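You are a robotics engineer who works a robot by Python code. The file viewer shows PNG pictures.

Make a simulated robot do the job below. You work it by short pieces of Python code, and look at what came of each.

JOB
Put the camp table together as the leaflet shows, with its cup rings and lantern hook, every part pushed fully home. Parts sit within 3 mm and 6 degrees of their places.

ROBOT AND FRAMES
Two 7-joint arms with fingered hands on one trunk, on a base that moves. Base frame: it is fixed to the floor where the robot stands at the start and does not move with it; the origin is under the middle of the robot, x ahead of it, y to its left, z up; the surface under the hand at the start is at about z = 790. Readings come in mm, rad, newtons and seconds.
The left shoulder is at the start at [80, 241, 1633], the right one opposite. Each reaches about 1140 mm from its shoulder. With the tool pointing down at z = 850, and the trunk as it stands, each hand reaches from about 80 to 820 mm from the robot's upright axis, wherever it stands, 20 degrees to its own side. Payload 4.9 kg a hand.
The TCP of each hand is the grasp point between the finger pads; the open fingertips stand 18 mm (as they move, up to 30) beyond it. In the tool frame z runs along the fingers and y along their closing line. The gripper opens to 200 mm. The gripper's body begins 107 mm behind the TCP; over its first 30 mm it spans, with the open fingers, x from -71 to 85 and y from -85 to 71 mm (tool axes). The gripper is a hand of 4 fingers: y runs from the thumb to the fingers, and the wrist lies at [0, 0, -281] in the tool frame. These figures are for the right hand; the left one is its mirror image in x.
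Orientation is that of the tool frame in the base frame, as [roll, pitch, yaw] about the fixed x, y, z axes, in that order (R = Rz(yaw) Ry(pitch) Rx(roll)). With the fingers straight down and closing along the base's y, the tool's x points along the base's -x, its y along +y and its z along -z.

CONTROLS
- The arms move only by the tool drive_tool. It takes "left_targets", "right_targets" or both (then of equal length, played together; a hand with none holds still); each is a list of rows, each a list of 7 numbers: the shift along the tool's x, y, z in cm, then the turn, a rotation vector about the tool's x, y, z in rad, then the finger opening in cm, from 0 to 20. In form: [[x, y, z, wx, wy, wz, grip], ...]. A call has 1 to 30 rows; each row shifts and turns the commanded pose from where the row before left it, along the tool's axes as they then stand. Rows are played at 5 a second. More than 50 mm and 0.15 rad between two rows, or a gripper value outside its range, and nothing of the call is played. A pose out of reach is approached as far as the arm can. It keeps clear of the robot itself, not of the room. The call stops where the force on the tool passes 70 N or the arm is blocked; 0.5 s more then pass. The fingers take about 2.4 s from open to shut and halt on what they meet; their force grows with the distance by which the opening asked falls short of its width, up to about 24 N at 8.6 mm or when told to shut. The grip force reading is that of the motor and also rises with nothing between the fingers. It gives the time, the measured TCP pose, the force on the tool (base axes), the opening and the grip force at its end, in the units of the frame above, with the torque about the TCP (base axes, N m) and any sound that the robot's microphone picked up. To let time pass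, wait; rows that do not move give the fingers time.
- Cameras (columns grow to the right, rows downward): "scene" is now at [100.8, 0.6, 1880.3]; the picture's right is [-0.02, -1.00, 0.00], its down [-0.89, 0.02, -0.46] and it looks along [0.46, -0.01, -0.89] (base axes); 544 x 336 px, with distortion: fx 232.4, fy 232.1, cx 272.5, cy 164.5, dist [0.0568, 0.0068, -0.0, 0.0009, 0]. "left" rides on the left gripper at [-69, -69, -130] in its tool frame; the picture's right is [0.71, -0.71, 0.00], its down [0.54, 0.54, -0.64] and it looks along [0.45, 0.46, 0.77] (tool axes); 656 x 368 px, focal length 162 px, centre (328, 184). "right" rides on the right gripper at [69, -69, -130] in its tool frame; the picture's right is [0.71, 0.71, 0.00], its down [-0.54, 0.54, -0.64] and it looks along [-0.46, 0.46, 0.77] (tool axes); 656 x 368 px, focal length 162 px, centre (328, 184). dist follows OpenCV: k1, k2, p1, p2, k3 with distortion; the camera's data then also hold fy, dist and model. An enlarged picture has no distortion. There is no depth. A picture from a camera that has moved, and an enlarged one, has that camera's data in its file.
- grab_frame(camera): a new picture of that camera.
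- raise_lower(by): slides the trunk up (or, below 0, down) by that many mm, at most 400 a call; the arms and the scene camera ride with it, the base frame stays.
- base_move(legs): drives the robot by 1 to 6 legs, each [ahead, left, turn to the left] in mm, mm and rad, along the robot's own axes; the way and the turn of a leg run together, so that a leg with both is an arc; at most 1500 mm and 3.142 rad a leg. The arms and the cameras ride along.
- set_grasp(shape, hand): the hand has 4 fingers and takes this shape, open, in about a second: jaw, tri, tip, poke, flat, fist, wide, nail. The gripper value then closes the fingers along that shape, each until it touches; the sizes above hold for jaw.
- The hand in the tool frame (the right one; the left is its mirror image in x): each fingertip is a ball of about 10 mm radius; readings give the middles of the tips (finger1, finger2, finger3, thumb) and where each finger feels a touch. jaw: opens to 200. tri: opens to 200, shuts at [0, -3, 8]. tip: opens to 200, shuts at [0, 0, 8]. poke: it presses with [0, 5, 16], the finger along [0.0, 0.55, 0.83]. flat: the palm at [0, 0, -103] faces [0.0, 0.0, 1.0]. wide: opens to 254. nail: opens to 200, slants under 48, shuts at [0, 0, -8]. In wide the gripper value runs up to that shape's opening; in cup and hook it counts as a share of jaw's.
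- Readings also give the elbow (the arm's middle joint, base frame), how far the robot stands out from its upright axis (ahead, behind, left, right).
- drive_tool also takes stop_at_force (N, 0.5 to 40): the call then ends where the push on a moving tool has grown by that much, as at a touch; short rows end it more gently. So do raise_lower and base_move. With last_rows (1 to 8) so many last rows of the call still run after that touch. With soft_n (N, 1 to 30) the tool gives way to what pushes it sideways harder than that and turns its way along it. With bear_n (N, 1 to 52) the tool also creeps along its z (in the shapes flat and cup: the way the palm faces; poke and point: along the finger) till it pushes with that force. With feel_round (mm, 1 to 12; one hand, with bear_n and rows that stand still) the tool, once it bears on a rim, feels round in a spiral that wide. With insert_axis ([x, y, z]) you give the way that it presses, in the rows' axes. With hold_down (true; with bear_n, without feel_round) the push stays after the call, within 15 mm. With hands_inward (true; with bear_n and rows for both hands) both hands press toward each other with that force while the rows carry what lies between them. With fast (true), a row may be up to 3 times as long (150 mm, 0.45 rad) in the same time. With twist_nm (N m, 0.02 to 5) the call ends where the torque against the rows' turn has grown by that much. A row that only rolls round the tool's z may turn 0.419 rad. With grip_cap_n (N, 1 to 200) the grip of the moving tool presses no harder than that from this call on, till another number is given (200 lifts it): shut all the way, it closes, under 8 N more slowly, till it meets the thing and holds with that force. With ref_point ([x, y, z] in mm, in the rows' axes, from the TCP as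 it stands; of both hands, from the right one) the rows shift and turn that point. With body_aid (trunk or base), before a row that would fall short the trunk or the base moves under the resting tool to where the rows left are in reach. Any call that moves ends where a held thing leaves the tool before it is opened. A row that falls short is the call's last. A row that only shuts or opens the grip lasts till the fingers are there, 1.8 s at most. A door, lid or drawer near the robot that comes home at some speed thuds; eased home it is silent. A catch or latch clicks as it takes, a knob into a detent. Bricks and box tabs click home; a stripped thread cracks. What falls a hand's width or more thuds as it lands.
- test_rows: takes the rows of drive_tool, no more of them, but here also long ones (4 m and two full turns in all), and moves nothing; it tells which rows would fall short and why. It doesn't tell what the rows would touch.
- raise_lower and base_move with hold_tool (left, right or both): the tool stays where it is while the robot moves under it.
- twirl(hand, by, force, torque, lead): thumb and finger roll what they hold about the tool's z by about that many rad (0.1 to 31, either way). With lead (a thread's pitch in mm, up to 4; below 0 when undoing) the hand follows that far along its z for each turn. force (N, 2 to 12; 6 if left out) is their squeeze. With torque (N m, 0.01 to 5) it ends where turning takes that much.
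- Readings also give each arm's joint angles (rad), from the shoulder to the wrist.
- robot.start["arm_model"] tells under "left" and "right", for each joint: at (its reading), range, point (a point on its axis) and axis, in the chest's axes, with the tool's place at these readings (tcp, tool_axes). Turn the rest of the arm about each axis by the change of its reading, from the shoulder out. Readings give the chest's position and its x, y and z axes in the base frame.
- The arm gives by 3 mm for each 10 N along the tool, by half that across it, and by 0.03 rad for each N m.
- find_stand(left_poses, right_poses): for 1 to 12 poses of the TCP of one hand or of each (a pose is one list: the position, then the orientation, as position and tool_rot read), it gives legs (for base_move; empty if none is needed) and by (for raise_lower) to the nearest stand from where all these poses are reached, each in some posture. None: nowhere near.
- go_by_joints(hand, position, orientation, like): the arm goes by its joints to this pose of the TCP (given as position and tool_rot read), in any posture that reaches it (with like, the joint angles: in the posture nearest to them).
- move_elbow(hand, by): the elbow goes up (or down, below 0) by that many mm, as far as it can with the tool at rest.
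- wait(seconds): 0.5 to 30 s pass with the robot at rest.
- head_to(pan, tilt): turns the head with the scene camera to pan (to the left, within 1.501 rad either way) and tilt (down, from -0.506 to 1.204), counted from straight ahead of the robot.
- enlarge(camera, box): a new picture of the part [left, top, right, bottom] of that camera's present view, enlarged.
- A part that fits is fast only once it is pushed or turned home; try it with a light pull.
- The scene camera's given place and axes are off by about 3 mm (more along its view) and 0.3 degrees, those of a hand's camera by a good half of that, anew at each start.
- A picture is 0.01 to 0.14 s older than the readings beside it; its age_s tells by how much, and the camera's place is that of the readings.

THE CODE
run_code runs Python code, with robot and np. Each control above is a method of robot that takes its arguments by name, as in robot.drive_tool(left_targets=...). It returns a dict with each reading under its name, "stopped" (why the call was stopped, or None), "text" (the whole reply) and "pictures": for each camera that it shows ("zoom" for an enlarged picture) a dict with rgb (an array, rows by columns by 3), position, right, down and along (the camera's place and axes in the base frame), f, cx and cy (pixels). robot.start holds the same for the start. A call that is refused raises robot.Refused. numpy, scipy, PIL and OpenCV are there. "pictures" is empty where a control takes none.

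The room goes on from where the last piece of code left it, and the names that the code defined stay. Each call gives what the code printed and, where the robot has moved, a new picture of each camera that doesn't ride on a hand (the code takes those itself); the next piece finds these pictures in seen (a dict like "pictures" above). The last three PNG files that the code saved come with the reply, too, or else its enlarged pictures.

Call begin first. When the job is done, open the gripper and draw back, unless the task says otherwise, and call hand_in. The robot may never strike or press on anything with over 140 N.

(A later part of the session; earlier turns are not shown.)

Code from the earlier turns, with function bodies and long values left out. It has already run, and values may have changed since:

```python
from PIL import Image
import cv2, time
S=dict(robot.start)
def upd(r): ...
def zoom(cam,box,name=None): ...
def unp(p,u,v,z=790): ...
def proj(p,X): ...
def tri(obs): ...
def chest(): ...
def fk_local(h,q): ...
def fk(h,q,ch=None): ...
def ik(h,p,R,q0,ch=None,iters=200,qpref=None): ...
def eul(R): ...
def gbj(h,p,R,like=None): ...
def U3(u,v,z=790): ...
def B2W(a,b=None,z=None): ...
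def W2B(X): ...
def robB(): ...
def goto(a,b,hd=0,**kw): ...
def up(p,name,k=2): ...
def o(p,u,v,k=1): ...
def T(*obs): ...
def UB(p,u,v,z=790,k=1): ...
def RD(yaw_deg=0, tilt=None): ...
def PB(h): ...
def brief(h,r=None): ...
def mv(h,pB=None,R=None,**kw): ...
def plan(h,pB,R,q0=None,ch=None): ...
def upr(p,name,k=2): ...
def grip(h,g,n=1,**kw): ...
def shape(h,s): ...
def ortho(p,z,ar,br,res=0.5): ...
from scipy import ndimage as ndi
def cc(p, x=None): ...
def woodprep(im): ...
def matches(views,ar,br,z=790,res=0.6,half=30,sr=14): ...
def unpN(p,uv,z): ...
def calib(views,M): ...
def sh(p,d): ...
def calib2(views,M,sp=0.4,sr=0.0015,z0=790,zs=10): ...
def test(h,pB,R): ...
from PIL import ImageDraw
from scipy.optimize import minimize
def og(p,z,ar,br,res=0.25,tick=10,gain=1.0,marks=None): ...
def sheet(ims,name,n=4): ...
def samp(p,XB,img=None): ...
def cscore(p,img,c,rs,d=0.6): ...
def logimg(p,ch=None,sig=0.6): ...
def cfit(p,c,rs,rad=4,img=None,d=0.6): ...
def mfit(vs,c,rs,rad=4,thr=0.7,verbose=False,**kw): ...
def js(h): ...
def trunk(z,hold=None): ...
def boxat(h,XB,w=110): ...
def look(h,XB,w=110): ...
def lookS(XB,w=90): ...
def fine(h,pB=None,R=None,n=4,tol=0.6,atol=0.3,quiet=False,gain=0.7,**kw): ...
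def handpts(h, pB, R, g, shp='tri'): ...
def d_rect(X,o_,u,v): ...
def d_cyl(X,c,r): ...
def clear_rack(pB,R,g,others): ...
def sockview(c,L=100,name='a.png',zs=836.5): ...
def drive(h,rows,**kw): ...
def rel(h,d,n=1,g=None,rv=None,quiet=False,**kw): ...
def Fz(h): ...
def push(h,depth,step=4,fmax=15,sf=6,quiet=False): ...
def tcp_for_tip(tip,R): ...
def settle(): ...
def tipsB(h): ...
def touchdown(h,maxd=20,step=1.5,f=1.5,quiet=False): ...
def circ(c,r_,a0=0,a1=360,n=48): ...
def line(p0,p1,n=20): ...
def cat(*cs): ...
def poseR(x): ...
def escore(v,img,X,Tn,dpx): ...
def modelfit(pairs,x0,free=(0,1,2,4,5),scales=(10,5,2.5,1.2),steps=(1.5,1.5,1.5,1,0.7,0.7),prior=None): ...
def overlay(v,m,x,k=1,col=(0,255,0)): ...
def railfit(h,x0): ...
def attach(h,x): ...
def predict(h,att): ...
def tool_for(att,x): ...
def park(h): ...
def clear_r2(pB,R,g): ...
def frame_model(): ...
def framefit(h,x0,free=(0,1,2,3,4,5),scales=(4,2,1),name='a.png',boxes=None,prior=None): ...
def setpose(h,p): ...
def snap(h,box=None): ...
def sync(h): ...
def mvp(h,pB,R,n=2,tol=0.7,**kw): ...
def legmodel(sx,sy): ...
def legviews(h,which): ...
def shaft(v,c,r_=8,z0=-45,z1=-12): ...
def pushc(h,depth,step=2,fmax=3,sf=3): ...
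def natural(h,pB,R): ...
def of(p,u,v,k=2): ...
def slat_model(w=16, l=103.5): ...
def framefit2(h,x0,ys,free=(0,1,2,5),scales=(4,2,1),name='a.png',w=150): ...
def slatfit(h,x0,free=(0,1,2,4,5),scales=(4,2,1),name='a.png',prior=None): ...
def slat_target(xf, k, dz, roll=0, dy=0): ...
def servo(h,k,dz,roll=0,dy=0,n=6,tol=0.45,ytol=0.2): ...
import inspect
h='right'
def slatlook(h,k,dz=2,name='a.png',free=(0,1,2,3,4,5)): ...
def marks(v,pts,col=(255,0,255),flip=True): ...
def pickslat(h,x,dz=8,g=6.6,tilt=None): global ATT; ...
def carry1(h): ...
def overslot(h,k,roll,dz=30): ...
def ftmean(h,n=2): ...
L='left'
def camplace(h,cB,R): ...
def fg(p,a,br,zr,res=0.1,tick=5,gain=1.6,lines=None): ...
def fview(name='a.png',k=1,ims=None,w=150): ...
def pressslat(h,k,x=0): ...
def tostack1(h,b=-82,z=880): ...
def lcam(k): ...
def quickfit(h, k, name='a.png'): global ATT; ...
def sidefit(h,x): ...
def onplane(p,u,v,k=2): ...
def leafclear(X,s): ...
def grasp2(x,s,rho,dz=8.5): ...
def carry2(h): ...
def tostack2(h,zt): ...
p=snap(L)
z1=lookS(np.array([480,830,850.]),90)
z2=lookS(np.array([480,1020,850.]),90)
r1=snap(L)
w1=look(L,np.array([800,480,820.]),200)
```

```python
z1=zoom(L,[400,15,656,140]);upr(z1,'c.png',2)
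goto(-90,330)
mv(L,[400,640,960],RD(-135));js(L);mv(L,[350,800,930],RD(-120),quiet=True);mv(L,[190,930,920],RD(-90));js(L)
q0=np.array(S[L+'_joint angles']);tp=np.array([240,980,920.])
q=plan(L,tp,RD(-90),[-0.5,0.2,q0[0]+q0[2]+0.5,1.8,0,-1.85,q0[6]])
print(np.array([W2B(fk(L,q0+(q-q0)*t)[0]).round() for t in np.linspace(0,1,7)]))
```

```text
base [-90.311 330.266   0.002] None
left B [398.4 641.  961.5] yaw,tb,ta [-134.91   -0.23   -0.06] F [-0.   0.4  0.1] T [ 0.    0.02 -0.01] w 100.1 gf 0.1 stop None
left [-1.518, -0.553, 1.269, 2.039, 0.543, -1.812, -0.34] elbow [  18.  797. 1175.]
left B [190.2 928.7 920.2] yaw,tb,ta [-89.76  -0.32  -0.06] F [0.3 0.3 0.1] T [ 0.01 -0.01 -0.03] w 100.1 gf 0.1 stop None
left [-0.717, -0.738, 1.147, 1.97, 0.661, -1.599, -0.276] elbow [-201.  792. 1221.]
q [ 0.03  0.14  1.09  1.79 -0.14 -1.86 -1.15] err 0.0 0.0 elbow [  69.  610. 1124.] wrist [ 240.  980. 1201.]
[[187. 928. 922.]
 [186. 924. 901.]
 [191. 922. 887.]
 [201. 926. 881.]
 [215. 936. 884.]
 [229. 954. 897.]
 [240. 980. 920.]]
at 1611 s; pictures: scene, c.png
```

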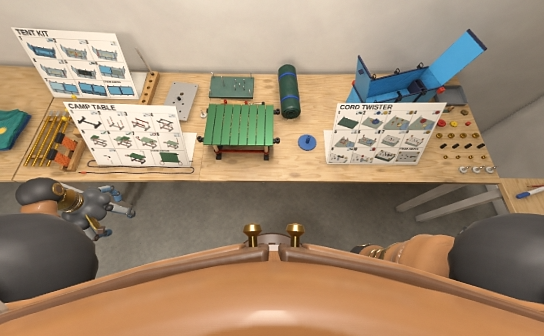

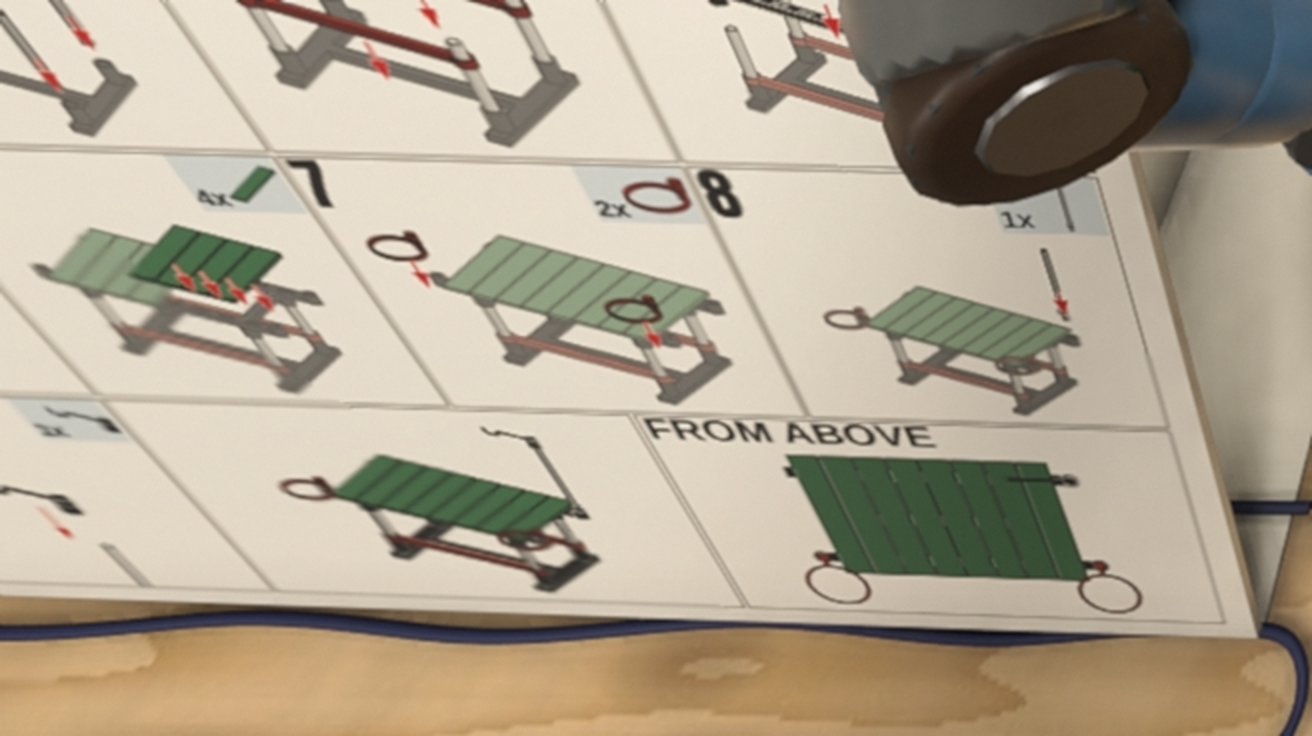

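```python
gbj(L,B2W(tp),RD(-90),q)
mv(L,[400,790,940],RD(-120),quiet=True);js(L);mv(L,[470,630,1000],RD(-135),quiet=True);js(L);mv(L,[560,560,1030],RD(-135),quiet=True);js(L)
goto(30,330)
mv(L,[800,500,1000],RD(-135));js(L);sync(L)
r1=snap(L);upr(r1,'b.png',2)
w1=look(L,np.array([790,480,820.]),220);upr(w1,'a.png',2)
```

```text
left B [239.9 981.4 920. ] yaw,tb,ta [-89.87   0.15  -0.06] F [ 0.4  0.7 -0.6] T [0.05 0.02 0.  ] w 100.1 gf 0.1 stop None
[-0.007, 0.145, 1.136, 1.805, -0.14, -1.864, -1.164] [243.4, 563.8, 1124.4]
left [-0.323, 0.059, 0.843, 1.888, -0.045, -1.927, -1.056] elbow [  48.  583. 1117.]
left [-0.958, 0.284, 1.253, 1.95, -0.302, -2.012, -1.21] elbow [ 104.  482. 1138.]
left [-0.801, 0.539, 1.084, 1.735, -0.51, -1.96, -1.21] elbow [ 189.  420. 1189.]
base [ 29.465 330.005   0.   ] None
left B [ 801.9  499.4 1000.9] yaw,tb,ta [-134.96    0.31   -0.26] F [-0.   0.4  0.1] T [-0.01 -0.03  0.01] w 100.1 gf 0.0 stop None
left [-0.621, 0.764, 0.963, 1.253, -0.609, -1.724, -1.072] elbow [ 395.  408. 1255.]
at 1624 s; pictures: scene, b.png, a.png
```

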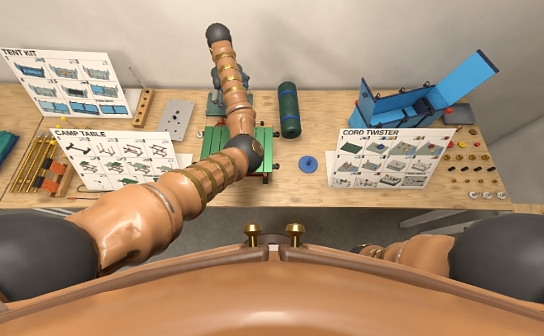

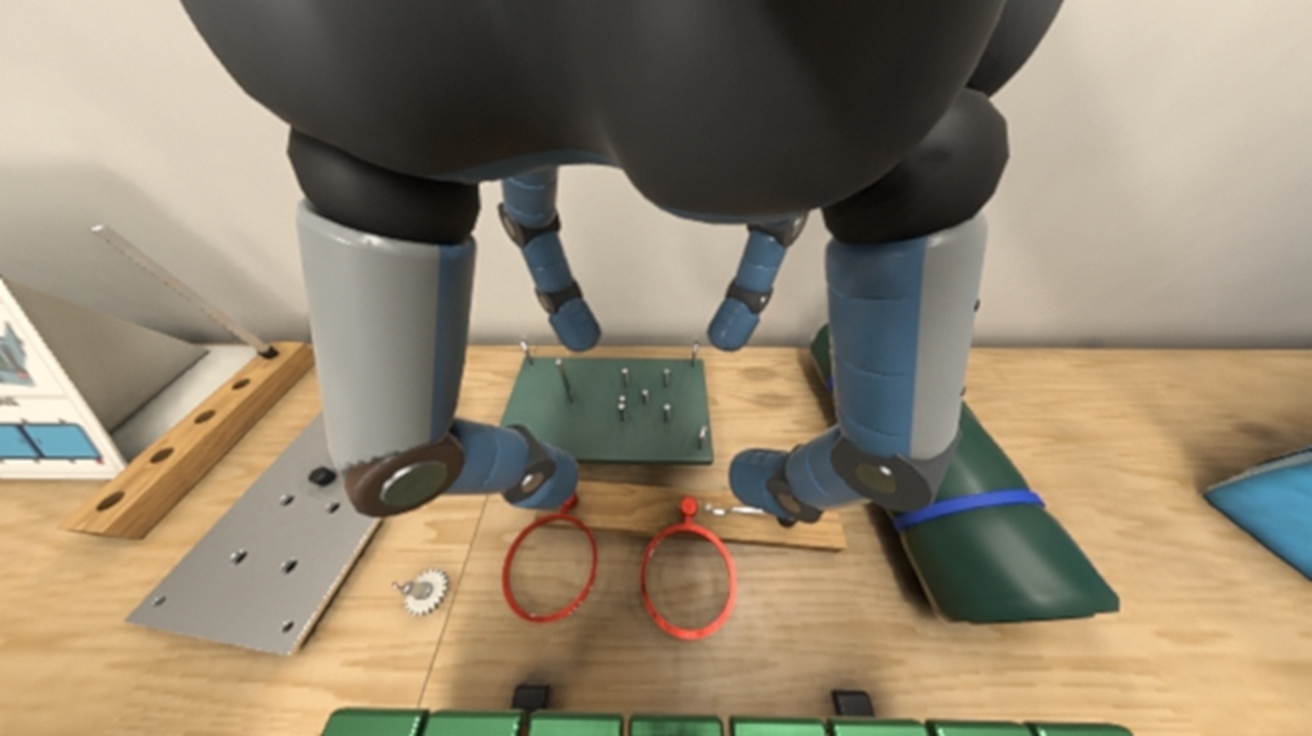

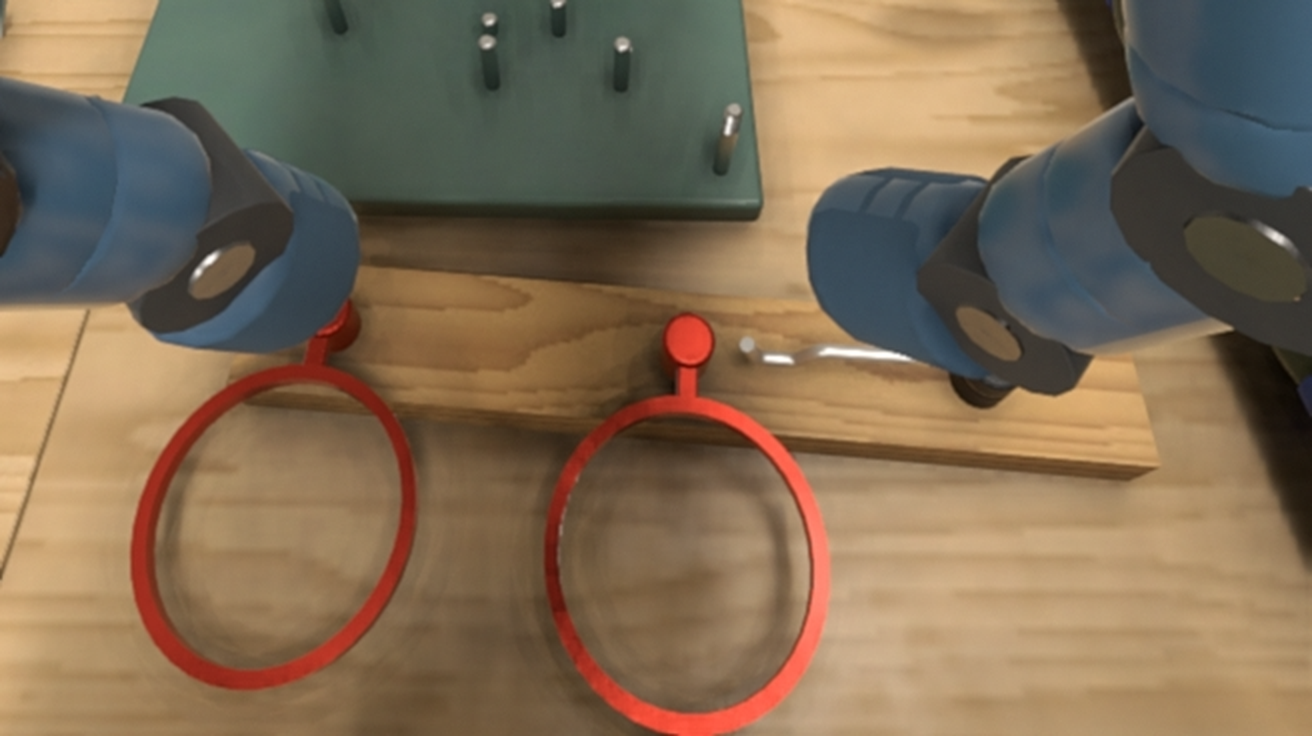

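```python
mv(L,[830,520,950],RD(-135),quiet=True);sync(L)
w2=look(L,np.array([805,480,825.]),260)
mv(L,[810,560,930],RD(-225),quiet=True);js(L);sync(L);r3=snap(L)
w3=look(L,np.array([800,490,825.]),160)
upr(w2,'a.png',2);upr(w3,'b.png',2);upr(r3,'c.png',2)
```

```text
left [-0.368, 0.653, 0.667, 1.1, -0.393, -1.632, -2.574] elbow [ 395.  488. 1227.]
at 1630 s; pictures: scene, a.png, b.png, c.png
```

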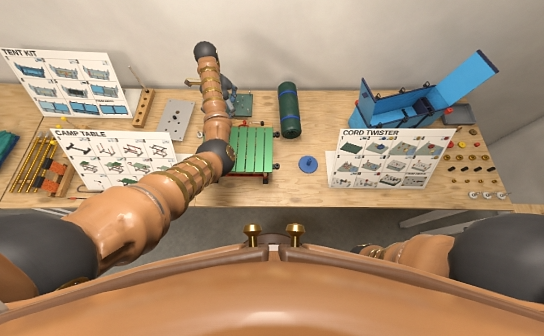

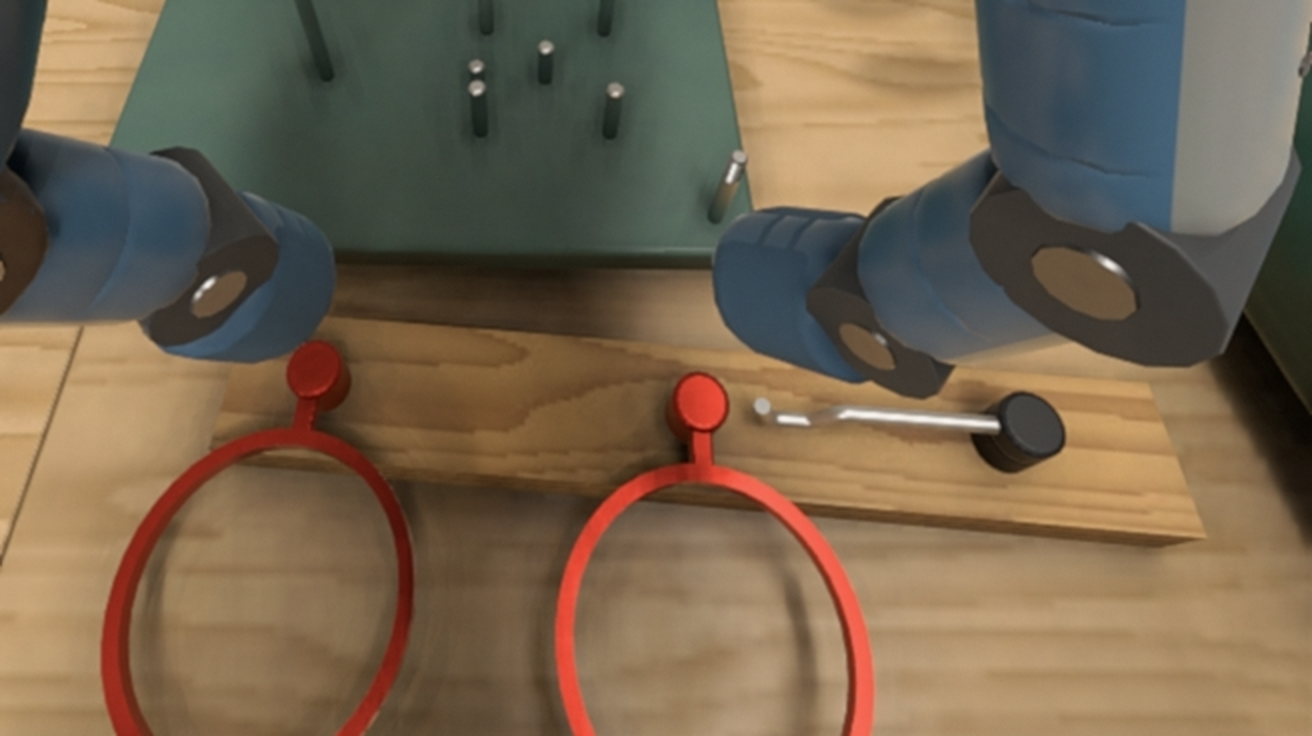

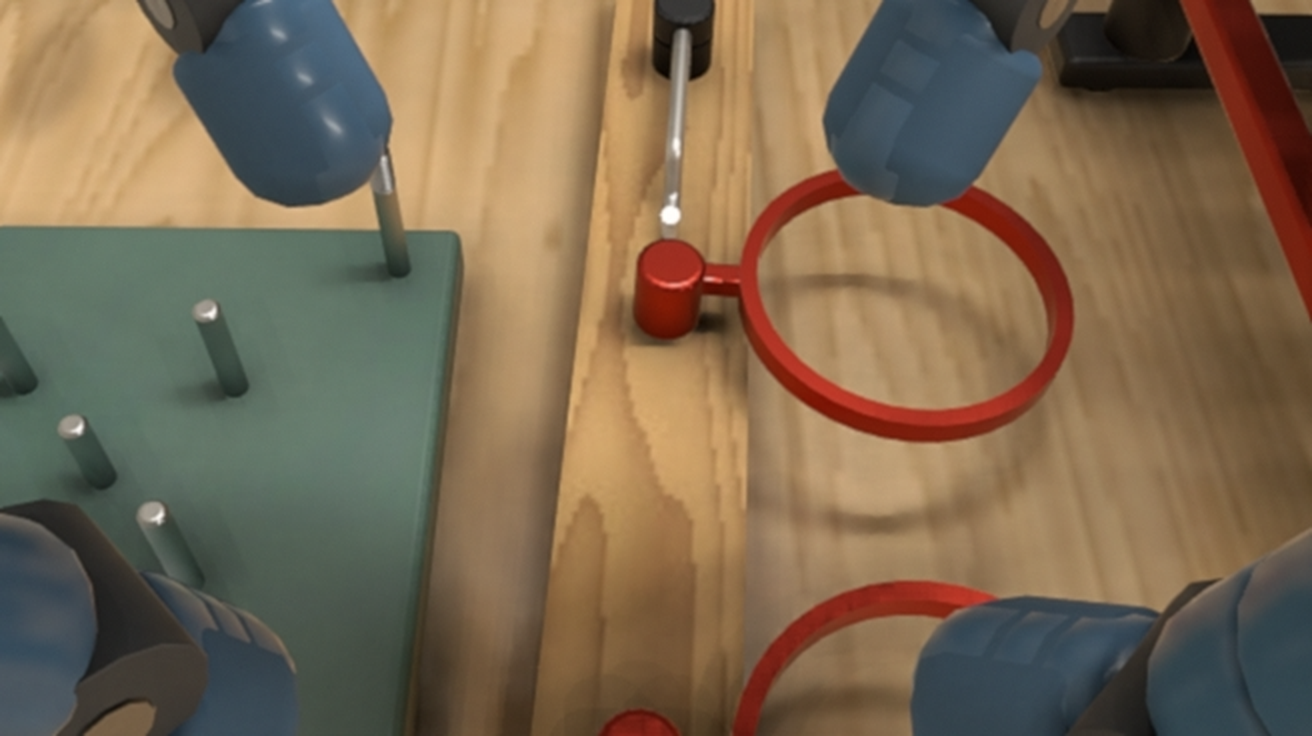

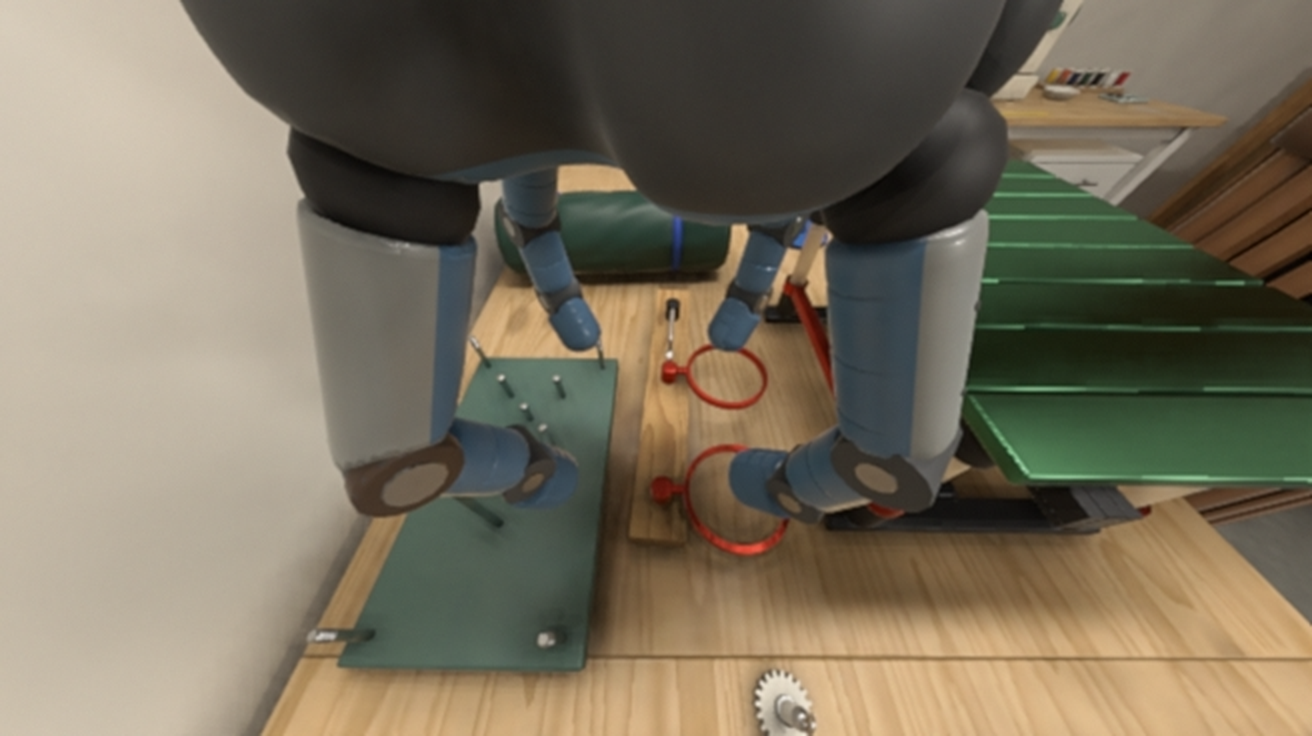

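```python
print('knobR top',T(of(w2,701,401),of(w3,670,264),of(w1,689,340)))
print('knobL top',T(of(w2,315,368),of(r3,661,490)))
print('hook tip',T(of(w2,762,406),of(w3,670,214),of(w1,747,344)))
print('cap top',T(of(w2,1031,424),of(w3,684,4)))
print('holder corner FR',T(of(w2,1205,538),of(w1,1158,467),of(r3,689,291)))
print('pin FR top',T(of(w2,739,157),of(w3,380,148),of(w1,733,109)))
print('pin a',T(of(w2,615,91),of(w3,205,308),of(w1,623,44)),'pin b',T(of(w2,477,89),of(w3,152,512),of(w1,487,42)))
print('tall pin',T(of(r1,560,362),of(r3,470,505)))
print('board corner',T(of(w1,761,203),of(w3,460,234)))
ims=[]
for z in (828,):
    for v in (w1,w2,w3): ims.append(og(v,z,(715,840),(365,610),res=0.3))
sheet(ims,'a.png',2)
```

```text
knobR top (array([794.7, 468.8, 833.2]), [0.6, 1.13, 0.55])
knobL top (array([804.1, 579. , 826.4]), [0.25, 0.25])
hook tip (array([794.2, 451.5, 830.7]), [0.73, 1.08, 0.38])
cap top (array([788.9, 380.5, 835.3]), [0.93, 0.93])
holder corner FR (array([765.1, 332.5, 813.8]), [0.44, 0.21, 0.63])
pin FR top (array([859.6, 452.1, 853.6]), [0.75, 0.49, 0.42])
pin a (array([894. , 486.6, 839.3]), [1.25, 1.44, 0.35]) pin b (array([894.7, 535.1, 839.1]), [1.12, 1.22, 0.5])
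tall pin (array([918.8, 599.8, 872.3]), [5.94, 5.94])
board corner (array([847.3, 438.7, 809.7]), [0.14, 0.14])
at 1630 s; pictures: a.png
```

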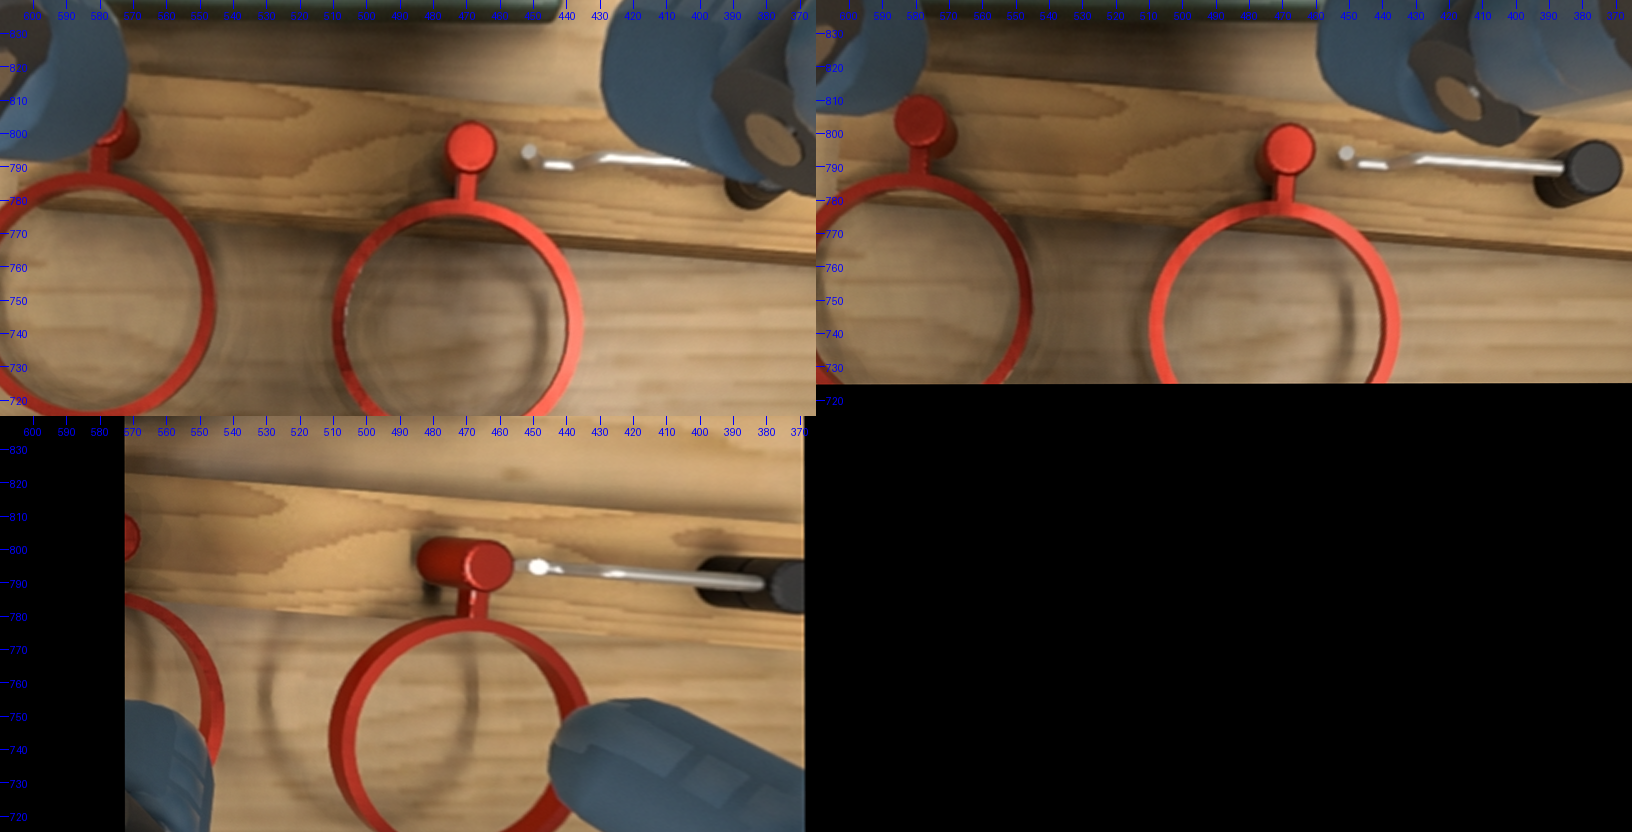

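```python
mv(L,[775,582,900],RD(-229.3),stop_at_force=3);js(L);sync(L)
w4=look(L,np.array([765,582,828.]),170);upr(w4,'a.png',2);upr(snap(L),'b.png',2)
```

```text
left B [775.5 584.4 898.7] yaw,tb,ta [130.5    0.09  -0.3 ] F [-0.2 -0.5  1. ] T [-0.    0.01  0.  ] w 100.1 gf 0.1 stop None
left [-0.363, 0.56, 0.665, 1.162, -0.33, -1.618, -2.676] elbow [ 365.  501. 1199.]
at 1633 s; pictures: scene, a.png, b.png
```

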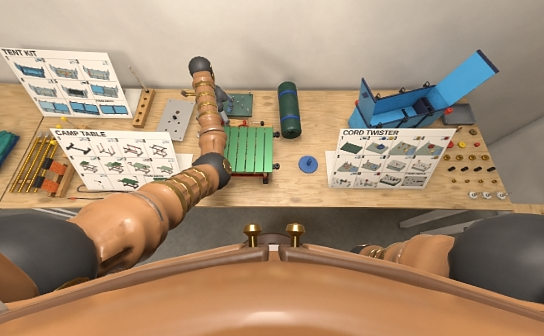

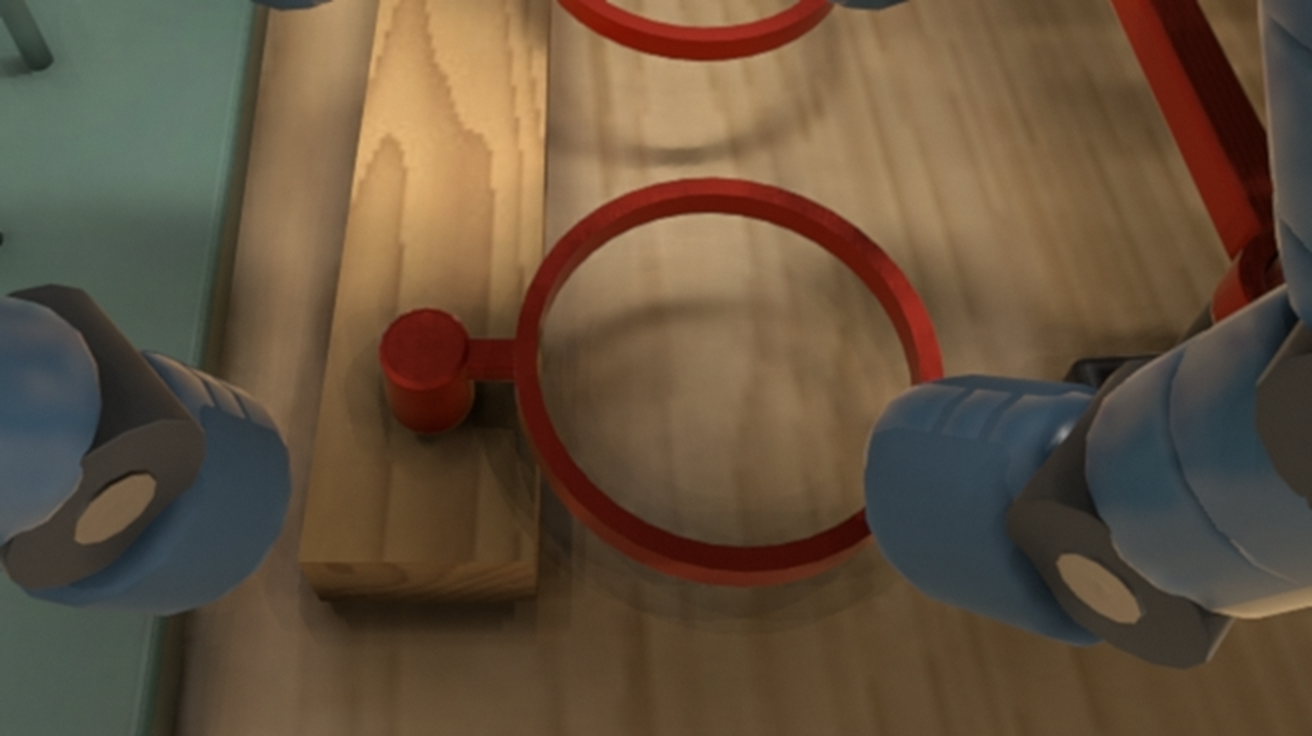

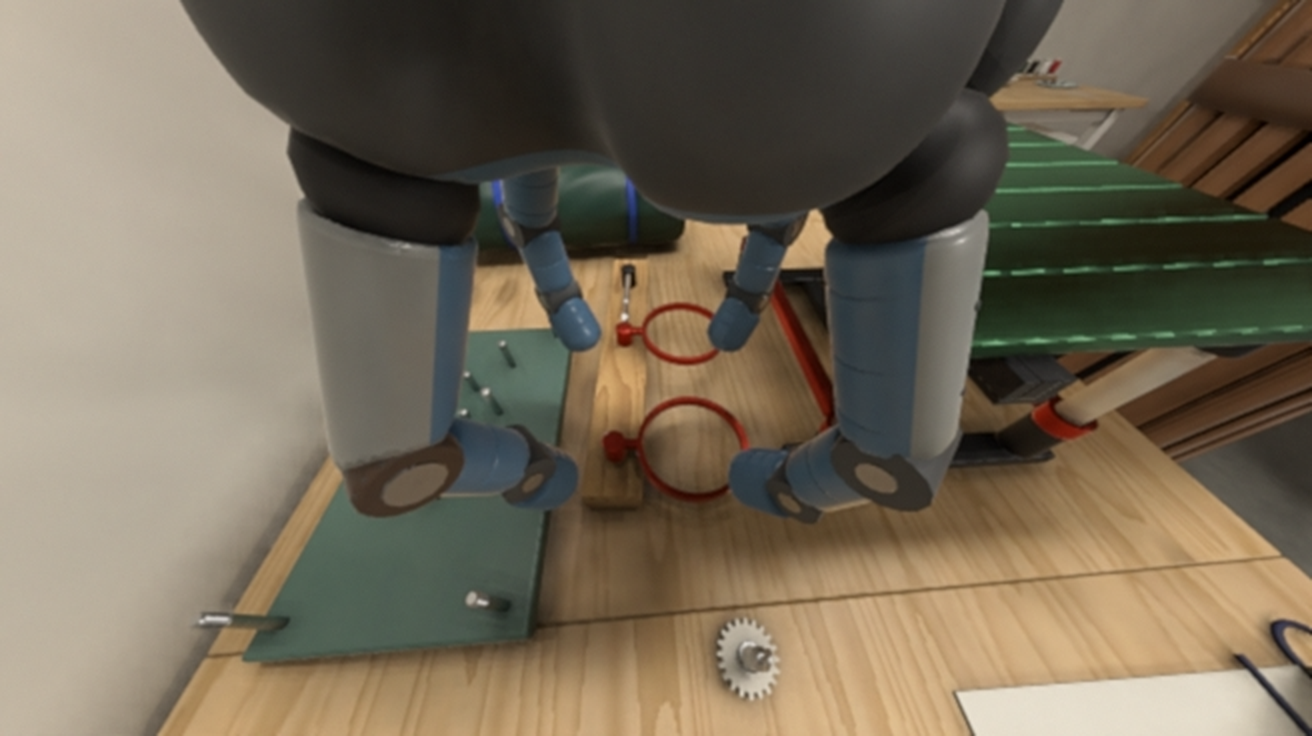

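```python
RP=dict(d=52.,ro=37.,ri=33.,t=5.5,rk=7.25,zk=4.5,zb=-15.,rp=4.,lp=0.)
def ringsil(x,v,P_=None,knob=True):
    P_=P_ or RP;R=poseR(x);cam=R.T@(W2B(v['position'])-x[:3]);out=[]
    def rim(c,r_,zt,zb,sg,n,a0=0,a1=360):
        X,Tn=circ([c,0,0],r_,a0,a1,n);N=sg*(X-[c,0,0])/r_
        face=((cam-X)*N).sum(1)>0;X[:,2]=np.where(face,zb,zt);return X,Tn,N
    out.append(rim(-P_['d'],P_['ro'],0,-P_['t'],1,60,12,348));out.append(rim(-P_['d'],P_['ri'],0,-P_['t'],-1,60))
    if knob:
        out.append(rim(0,P_['rk'],P_['zk']-0.4,P_['zb']+0.4,1,40,-130,130))
        u=cam[:2]/np.linalg.norm(cam[:2]);n=np.array([-u[1],u[0],0]);n=n if n[0]>0 else -n
        zz=np.linspace(P_['zb']+1,P_['zk']-1,12);out.append((n*P_['rk']+np.outer(zz,[0,0,1]),np.tile([0,0,1.],(12,1)),np.tile(n,(12,1))))
    return [np.vstack([o_[i] for o_ in out]) for i in range(3)]
def redimg(v,sg):
    im=v['rgb'].astype(np.float32)+4;r_=np.clip(((im[...,0]/(im[...,1]+im[...,2]))-1.15)/0.5,0,1)
    return cv2.GaussianBlur(r_,(0,0),sg)
def silscore(v,img,x,sil,sg):
    X,Tn,N=sil;R=poseR(x);X=X@R.T+x[:3];Tn=Tn@R.T;N=N@R.T
    uv=proj(v,B2W(X));t=proj(v,B2W(X+Tn*.5))-uv;t/=np.linalg.norm(t,axis=1)[:,None]+1e-9;nr=np.c_[-t[:,1],t[:,0]]
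    nr*=np.sign(((proj(v,B2W(X+N*.5))-uv)*nr).sum(1))[:,None]
    g=lambda q:ndi.map_coordinates(img,q[:,::-1].T,order=1,mode='nearest')
    return np.sum(np.maximum(g(uv-nr*sg)-g(uv+nr*sg),0))
def ringfit(items,x0,free=(0,1,2,5),dims=(),scales=(6,3,1.5),prior=None,name='a.png'):
    x=np.array(x0,float);free=list(free);Pn=dict(RP)
    for sg in scales:
        imgs=[redimg(v,sg) for v in items]
        def f(y):
            z=x.copy();z[free]=y[:len(free)];P_=dict(Pn);P_.update(zip(dims,y[len(free):]))
            s=-sum(silscore(v,im,z,ringsil(z,v,P_),sg) for v,im in zip(items,imgs))
            return s+(0 if prior is None else np.sum(((z-x0)/np.array(prior))**2))
        y0=np.r_[x[free],[Pn[k] for k in dims]];sim=np.vstack([y0,y0+np.eye(len(y0))*min(1.2,sg/4)])
        s=minimize(f,y0,method='Nelder-Mead',options=dict(initial_simplex=sim,xatol=0.02,fatol=0.005,maxfev=2500))
        x[free]=s.x[:len(free)];Pn.update(zip(dims,s.x[len(free):]))
    print('ring',x.round(2),round(-s.fun,1),{k:round(Pn[k],2) for k in dims})
    if name: sheet([overlay(v,ringsil(x,v,Pn)[:2],x) for v in items],name,2)
    return x,Pn
xL,_=ringfit([w2,w4],[802.7,577.5,829,0,0,-4.4],name=None)
xL,Pn=ringfit([w2,w4],xL,dims=('d','ro','ri','t','rk','zk','zb'),scales=(3,1.5,1.5))
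xR,_=ringfit([w1,w2,w3],[794.7,468.8,829,0,0,-4.4],name=None)
xR,Pn2=ringfit([w1,w2,w3],xR,dims=('d','ro','ri','t','rk','zk','zb'),scales=(3,1.5,1.5),name='b.png')
```

```text
ring [803.58 578.59 830.76   0.     0.    -3.69] 144.5 {}
ring [804.08 577.97 831.68   0.     0.    -4.36] 156.7 {'d': np.float64(52.86), 'ro': np.float64(36.51), 'ri': np.float64(33.59), 't': np.float64(7.12), 'rk': np.float64(7.12), 'zk': np.float64(2.34), 'zb': np.float64(-18.29)}
Traceback (most recent call last):
  File "code212", line 37, in <module>
    xL,Pn=ringfit([w2,w4],xL,dims=('d','ro','ri','t','rk','zk','zb'),scales=(3,1.5,1.5))
          ~~~~~~~^^^^^^^^^^^^^^^^^^^^^^^^^^^^^^^^^^^^^^^^^^^^^^^^^^^^^^^^^^^^^^^^^^^^^^^
  File "code212", line 34, in ringfit
    if name: sheet([overlay(v,ringsil(x,v,Pn)[:2],x) for v in items],name,2)
                    ~~~~~~~^^^^^^^^^^^^^^^^^^^^^^^^^
  File "code78", line 35, in overlay
    for u,w in np.atleast_2d(proj(v,B2W(m_[0]@poseR(x_).T+x_[:3]))):
                                              ~~~~~^^^^
  File "code78", line 10, in poseR
    def poseR(x): return Rot.from_euler('xyz',np.radians(x[3:6])).as_matrix()
                                                         ~^^^^^
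IndexError: invalid index to scalar variable.
at 1633 s; pictures: none, as the robot has not moved
```

```python
def ov2(v,sil,x,col=(0,255,0)):
    I=Image.fromarray(v['rgb'].copy());d=ImageDraw.Draw(I)
    for u,w in proj(v,B2W(sil[0]@poseR(x).T+x[:3])): d.ellipse([u-.7,w-.7,u+.7,w+.7],fill=col)
    return np.array(I)[::-1,::-1]
src=inspect.getsource(ringfit).replace("overlay(v,ringsil(x,v,Pn)[:2],x)","ov2(v,ringsil(x,v,Pn),x)").replace("round(Pn[k],2)","round(float(Pn[k]),2)");exec(src)
xL,Pn=ringfit([w2,w4],xL,dims=('d','ro','ri','t','rk','zk','zb'),scales=(3,1.5,1.5))
xR,_=ringfit([w1,w2,w3],[794.7,468.8,829,0,0,-4.4],name=None)
xR,Pn2=ringfit([w1,w2,w3],xR,dims=('d','ro','ri','t','rk','zk','zb'),scales=(3,1.5,1.5),name='b.png')
```

```text
ring [804.08 577.97 831.68   0.     0.    -4.36] 156.7 {'d': 52.86, 'ro': 36.51, 'ri': 33.59, 't': 7.12, 'rk': 7.12, 'zk': 2.34, 'zb': -18.29}
ring [794.61 469.27 830.93   0.     0.    -4.16] 200.2 {}
ring [795.3  468.8  831.96   0.     0.    -4.89] 212.9 {'d': 52.97, 'ro': 36.69, 'ri': 33.5, 't': 6.4, 'rk': 7.17, 'zk': 1.71, 'zb': -16.72}
at 1633 s; pictures: a.png, b.png
```

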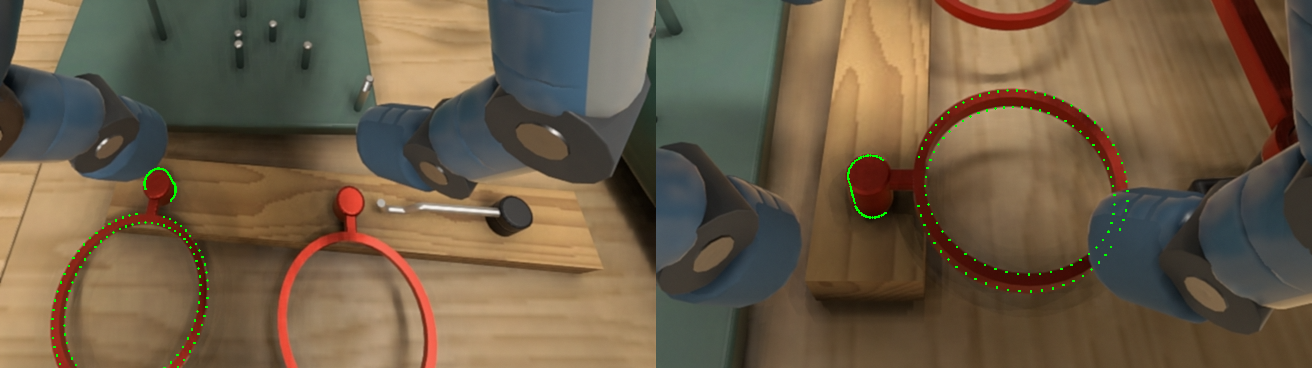

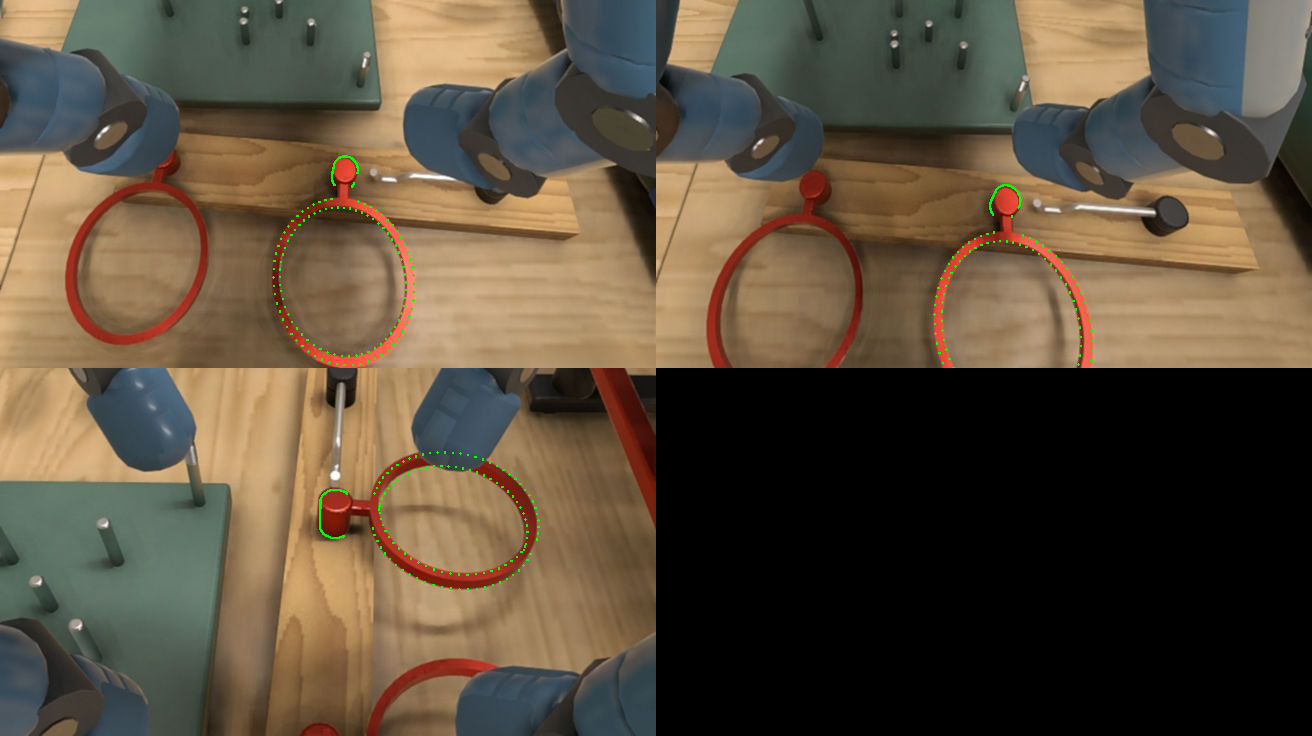

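```python
RP.update(d=52.9,ro=36.55,ri=33.5,t=6.5,rk=7.15,zk=2.1,zb=-17.5)
def loopc(x): return x[:3]+poseR(x)@[-RP['d'],0,0]
grip(L,8.1,2)
c=loopc(xL);R=RD(xL[5]-225)
mv(L,[c[0]+14,c[1],868],R,step=15,stop_at_force=2.5,quiet=True);mvp(L,[c[0],c[1],858],R,stop_at_force=2.5)
v=look(L,xL[:3]+[-35,0,0],200);x1,_=ringfit([v],xL,free=(0,1,5),prior=(3,3,3,3,3,2),scales=(4,2,1.5),name=None)
c=loopc(x1);print(c)
if not S['stopped']: mvp(L,[c[0],c[1],837.7],RD(x1[5]-225),n=3,step=10,stop_at_force=2.5)
v=look(L,xL[:3]+[-35,0,0],220);x2,_=ringfit([v],x1,free=(0,1,2,5),prior=(3,3,1.5,3,3,2),scales=(3,1.5));print(loopc(x2)-PB(L));upr(snap(L),'b.png',2)
up(lookS(np.array([720,582,950.]),70),'c.png',2)
```

```text
left B [751.  582.3 857.6] yaw,tb,ta [130.65   0.18   0.05] F [-0.8  0.1  0.1] T [-0.01 -0.   -0.01] w 80.3 gf 0.0 stop None
ring [803.46 577.93 831.68   0.     0.    -4.7 ] 81.2 {}
[750.74137809 582.26334553 831.67718954]
left B [750.9 581.6 839. ] yaw,tb,ta [130.04  -0.05   0.04] F [0.8 0.5 0.1] T [-0.05 -0.   -0.03] w 80.3 gf 0.0 stop None
ring [803.28 576.89 832.08   0.     0.    -4.4 ] 87.8 {}
[-0.39693265 -0.65054202 -6.91109413]
at 1643 s; pictures: scene, a.png, b.png, c.png
```

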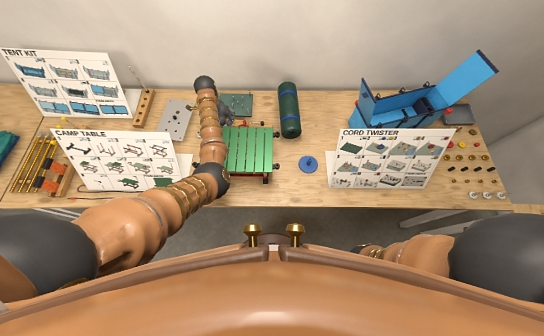

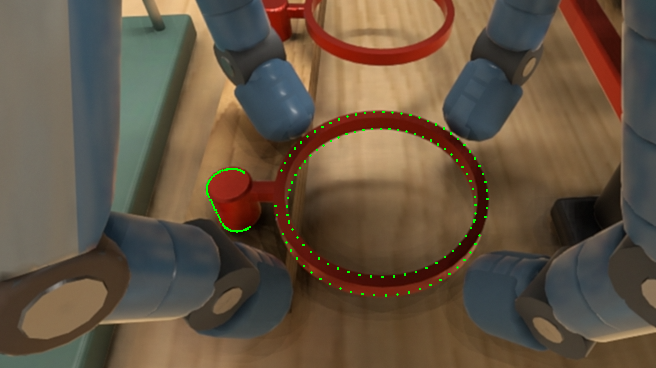

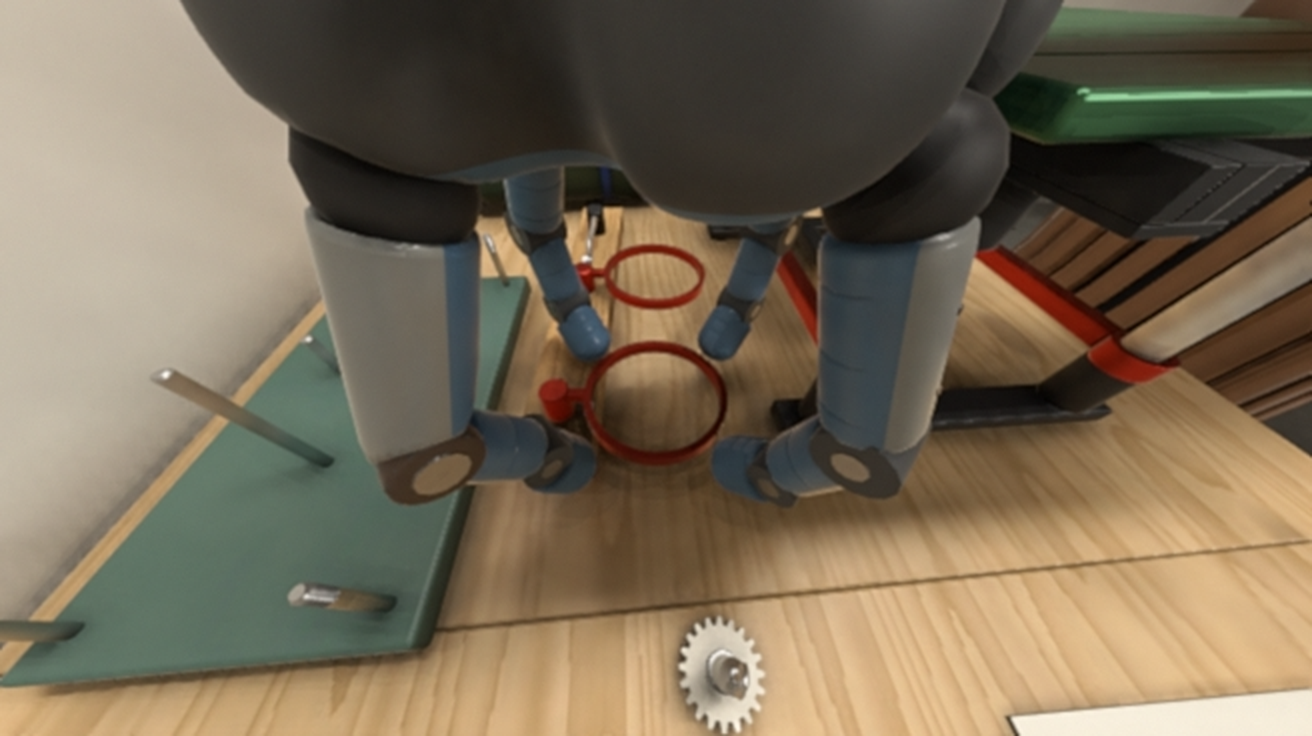

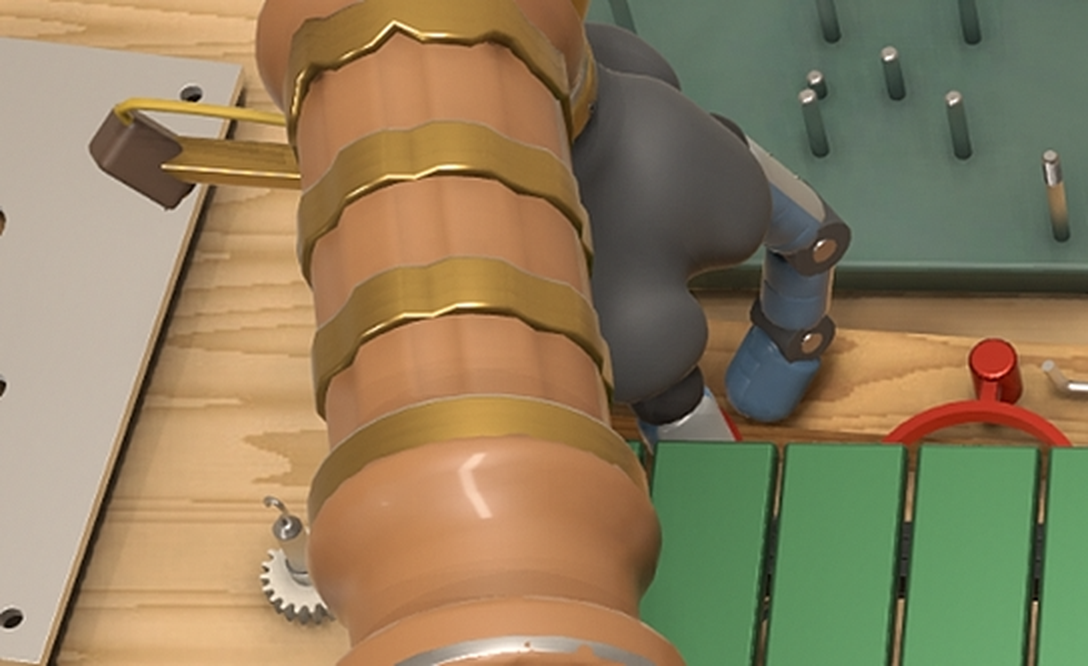

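```python
rel(L,[-0.3,-0.5,-0.8],1,quiet=True)
grip(L,0,3,grip_cap_n=9);brief(L);print(tipsB(L).round(1));sync(L)
v=look(L,xL[:3]+[-35,0,0],220);x3,_=ringfit([v],x2,free=(0,1,2,5),prior=(3,3,1.5,3,3,2),scales=(3,1.5),name=None);ATT=attach(L,x3)
for i in range(4):
    r=rel(L,[0,0,6],2,stop_at_force=3)
    if r['stopped']: break
sync(L);x0=predict(L,ATT);v=look(L,x0[:3]+[-35,0,-5],220);x4,_=ringfit([v],x0,free=(0,1,2,3,4,5),prior=(3,3,2,3,3,2),scales=(4,2,1.5));print((x4-x0).round(2))
upr(look(L,x0[:3]+[0,0,-22],80),'b.png',1)
```

```text
left B [750.1 581.5 836.9] yaw,tb,ta [129.98  -0.11   0.1 ] F [-1.   0.2  0. ] T [ 0.01  0.   -0.01] w 68.5 gf 8.6 stop None
[[720.9 613.8 829.4]
 [715.7 552.6 827.9]
 [778.7 547.6 829.3]
 [782.5 609.4 828.6]]
ring [804.04 576.89 831.68   0.     0.    -3.91] 73.2 {}
left B [750.  582.5 843.9] yaw,tb,ta [129.98  -0.2    0.17] F [-0.1 -0.   1.1] T [0.02 0.01 0.  ] w 68.4 gf 9.2 stop None
left B [749.3 582.7 850.1] yaw,tb,ta [129.98  -0.11   0.1 ] F [-0.   0.1 -0.2] T [-0.01  0.01  0.  ] w 68.0 gf 9.3 stop None
left B [750.  583.3 855.1] yaw,tb,ta [129.98  -0.2    0.17] F [ 0.5 -0.4  0.8] T [-0.01 -0.   -0.04] w 68.0 gf 9.0 stop None
left B [749.1 580.8 860.2] yaw,tb,ta [129.98  -0.11   0.1 ] F [ 0.5  1.3 -0.7] T [-0.   -0.03  0.02] w 68.0 gf 9.0 stop None
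ring [802.9  577.02 857.06  -0.27  -1.02  -3.82] 75.9 {}
[-0.4   0.1   0.42 -0.23 -0.93  0.07]
at 1649 s; pictures: scene, a.png, b.png
```

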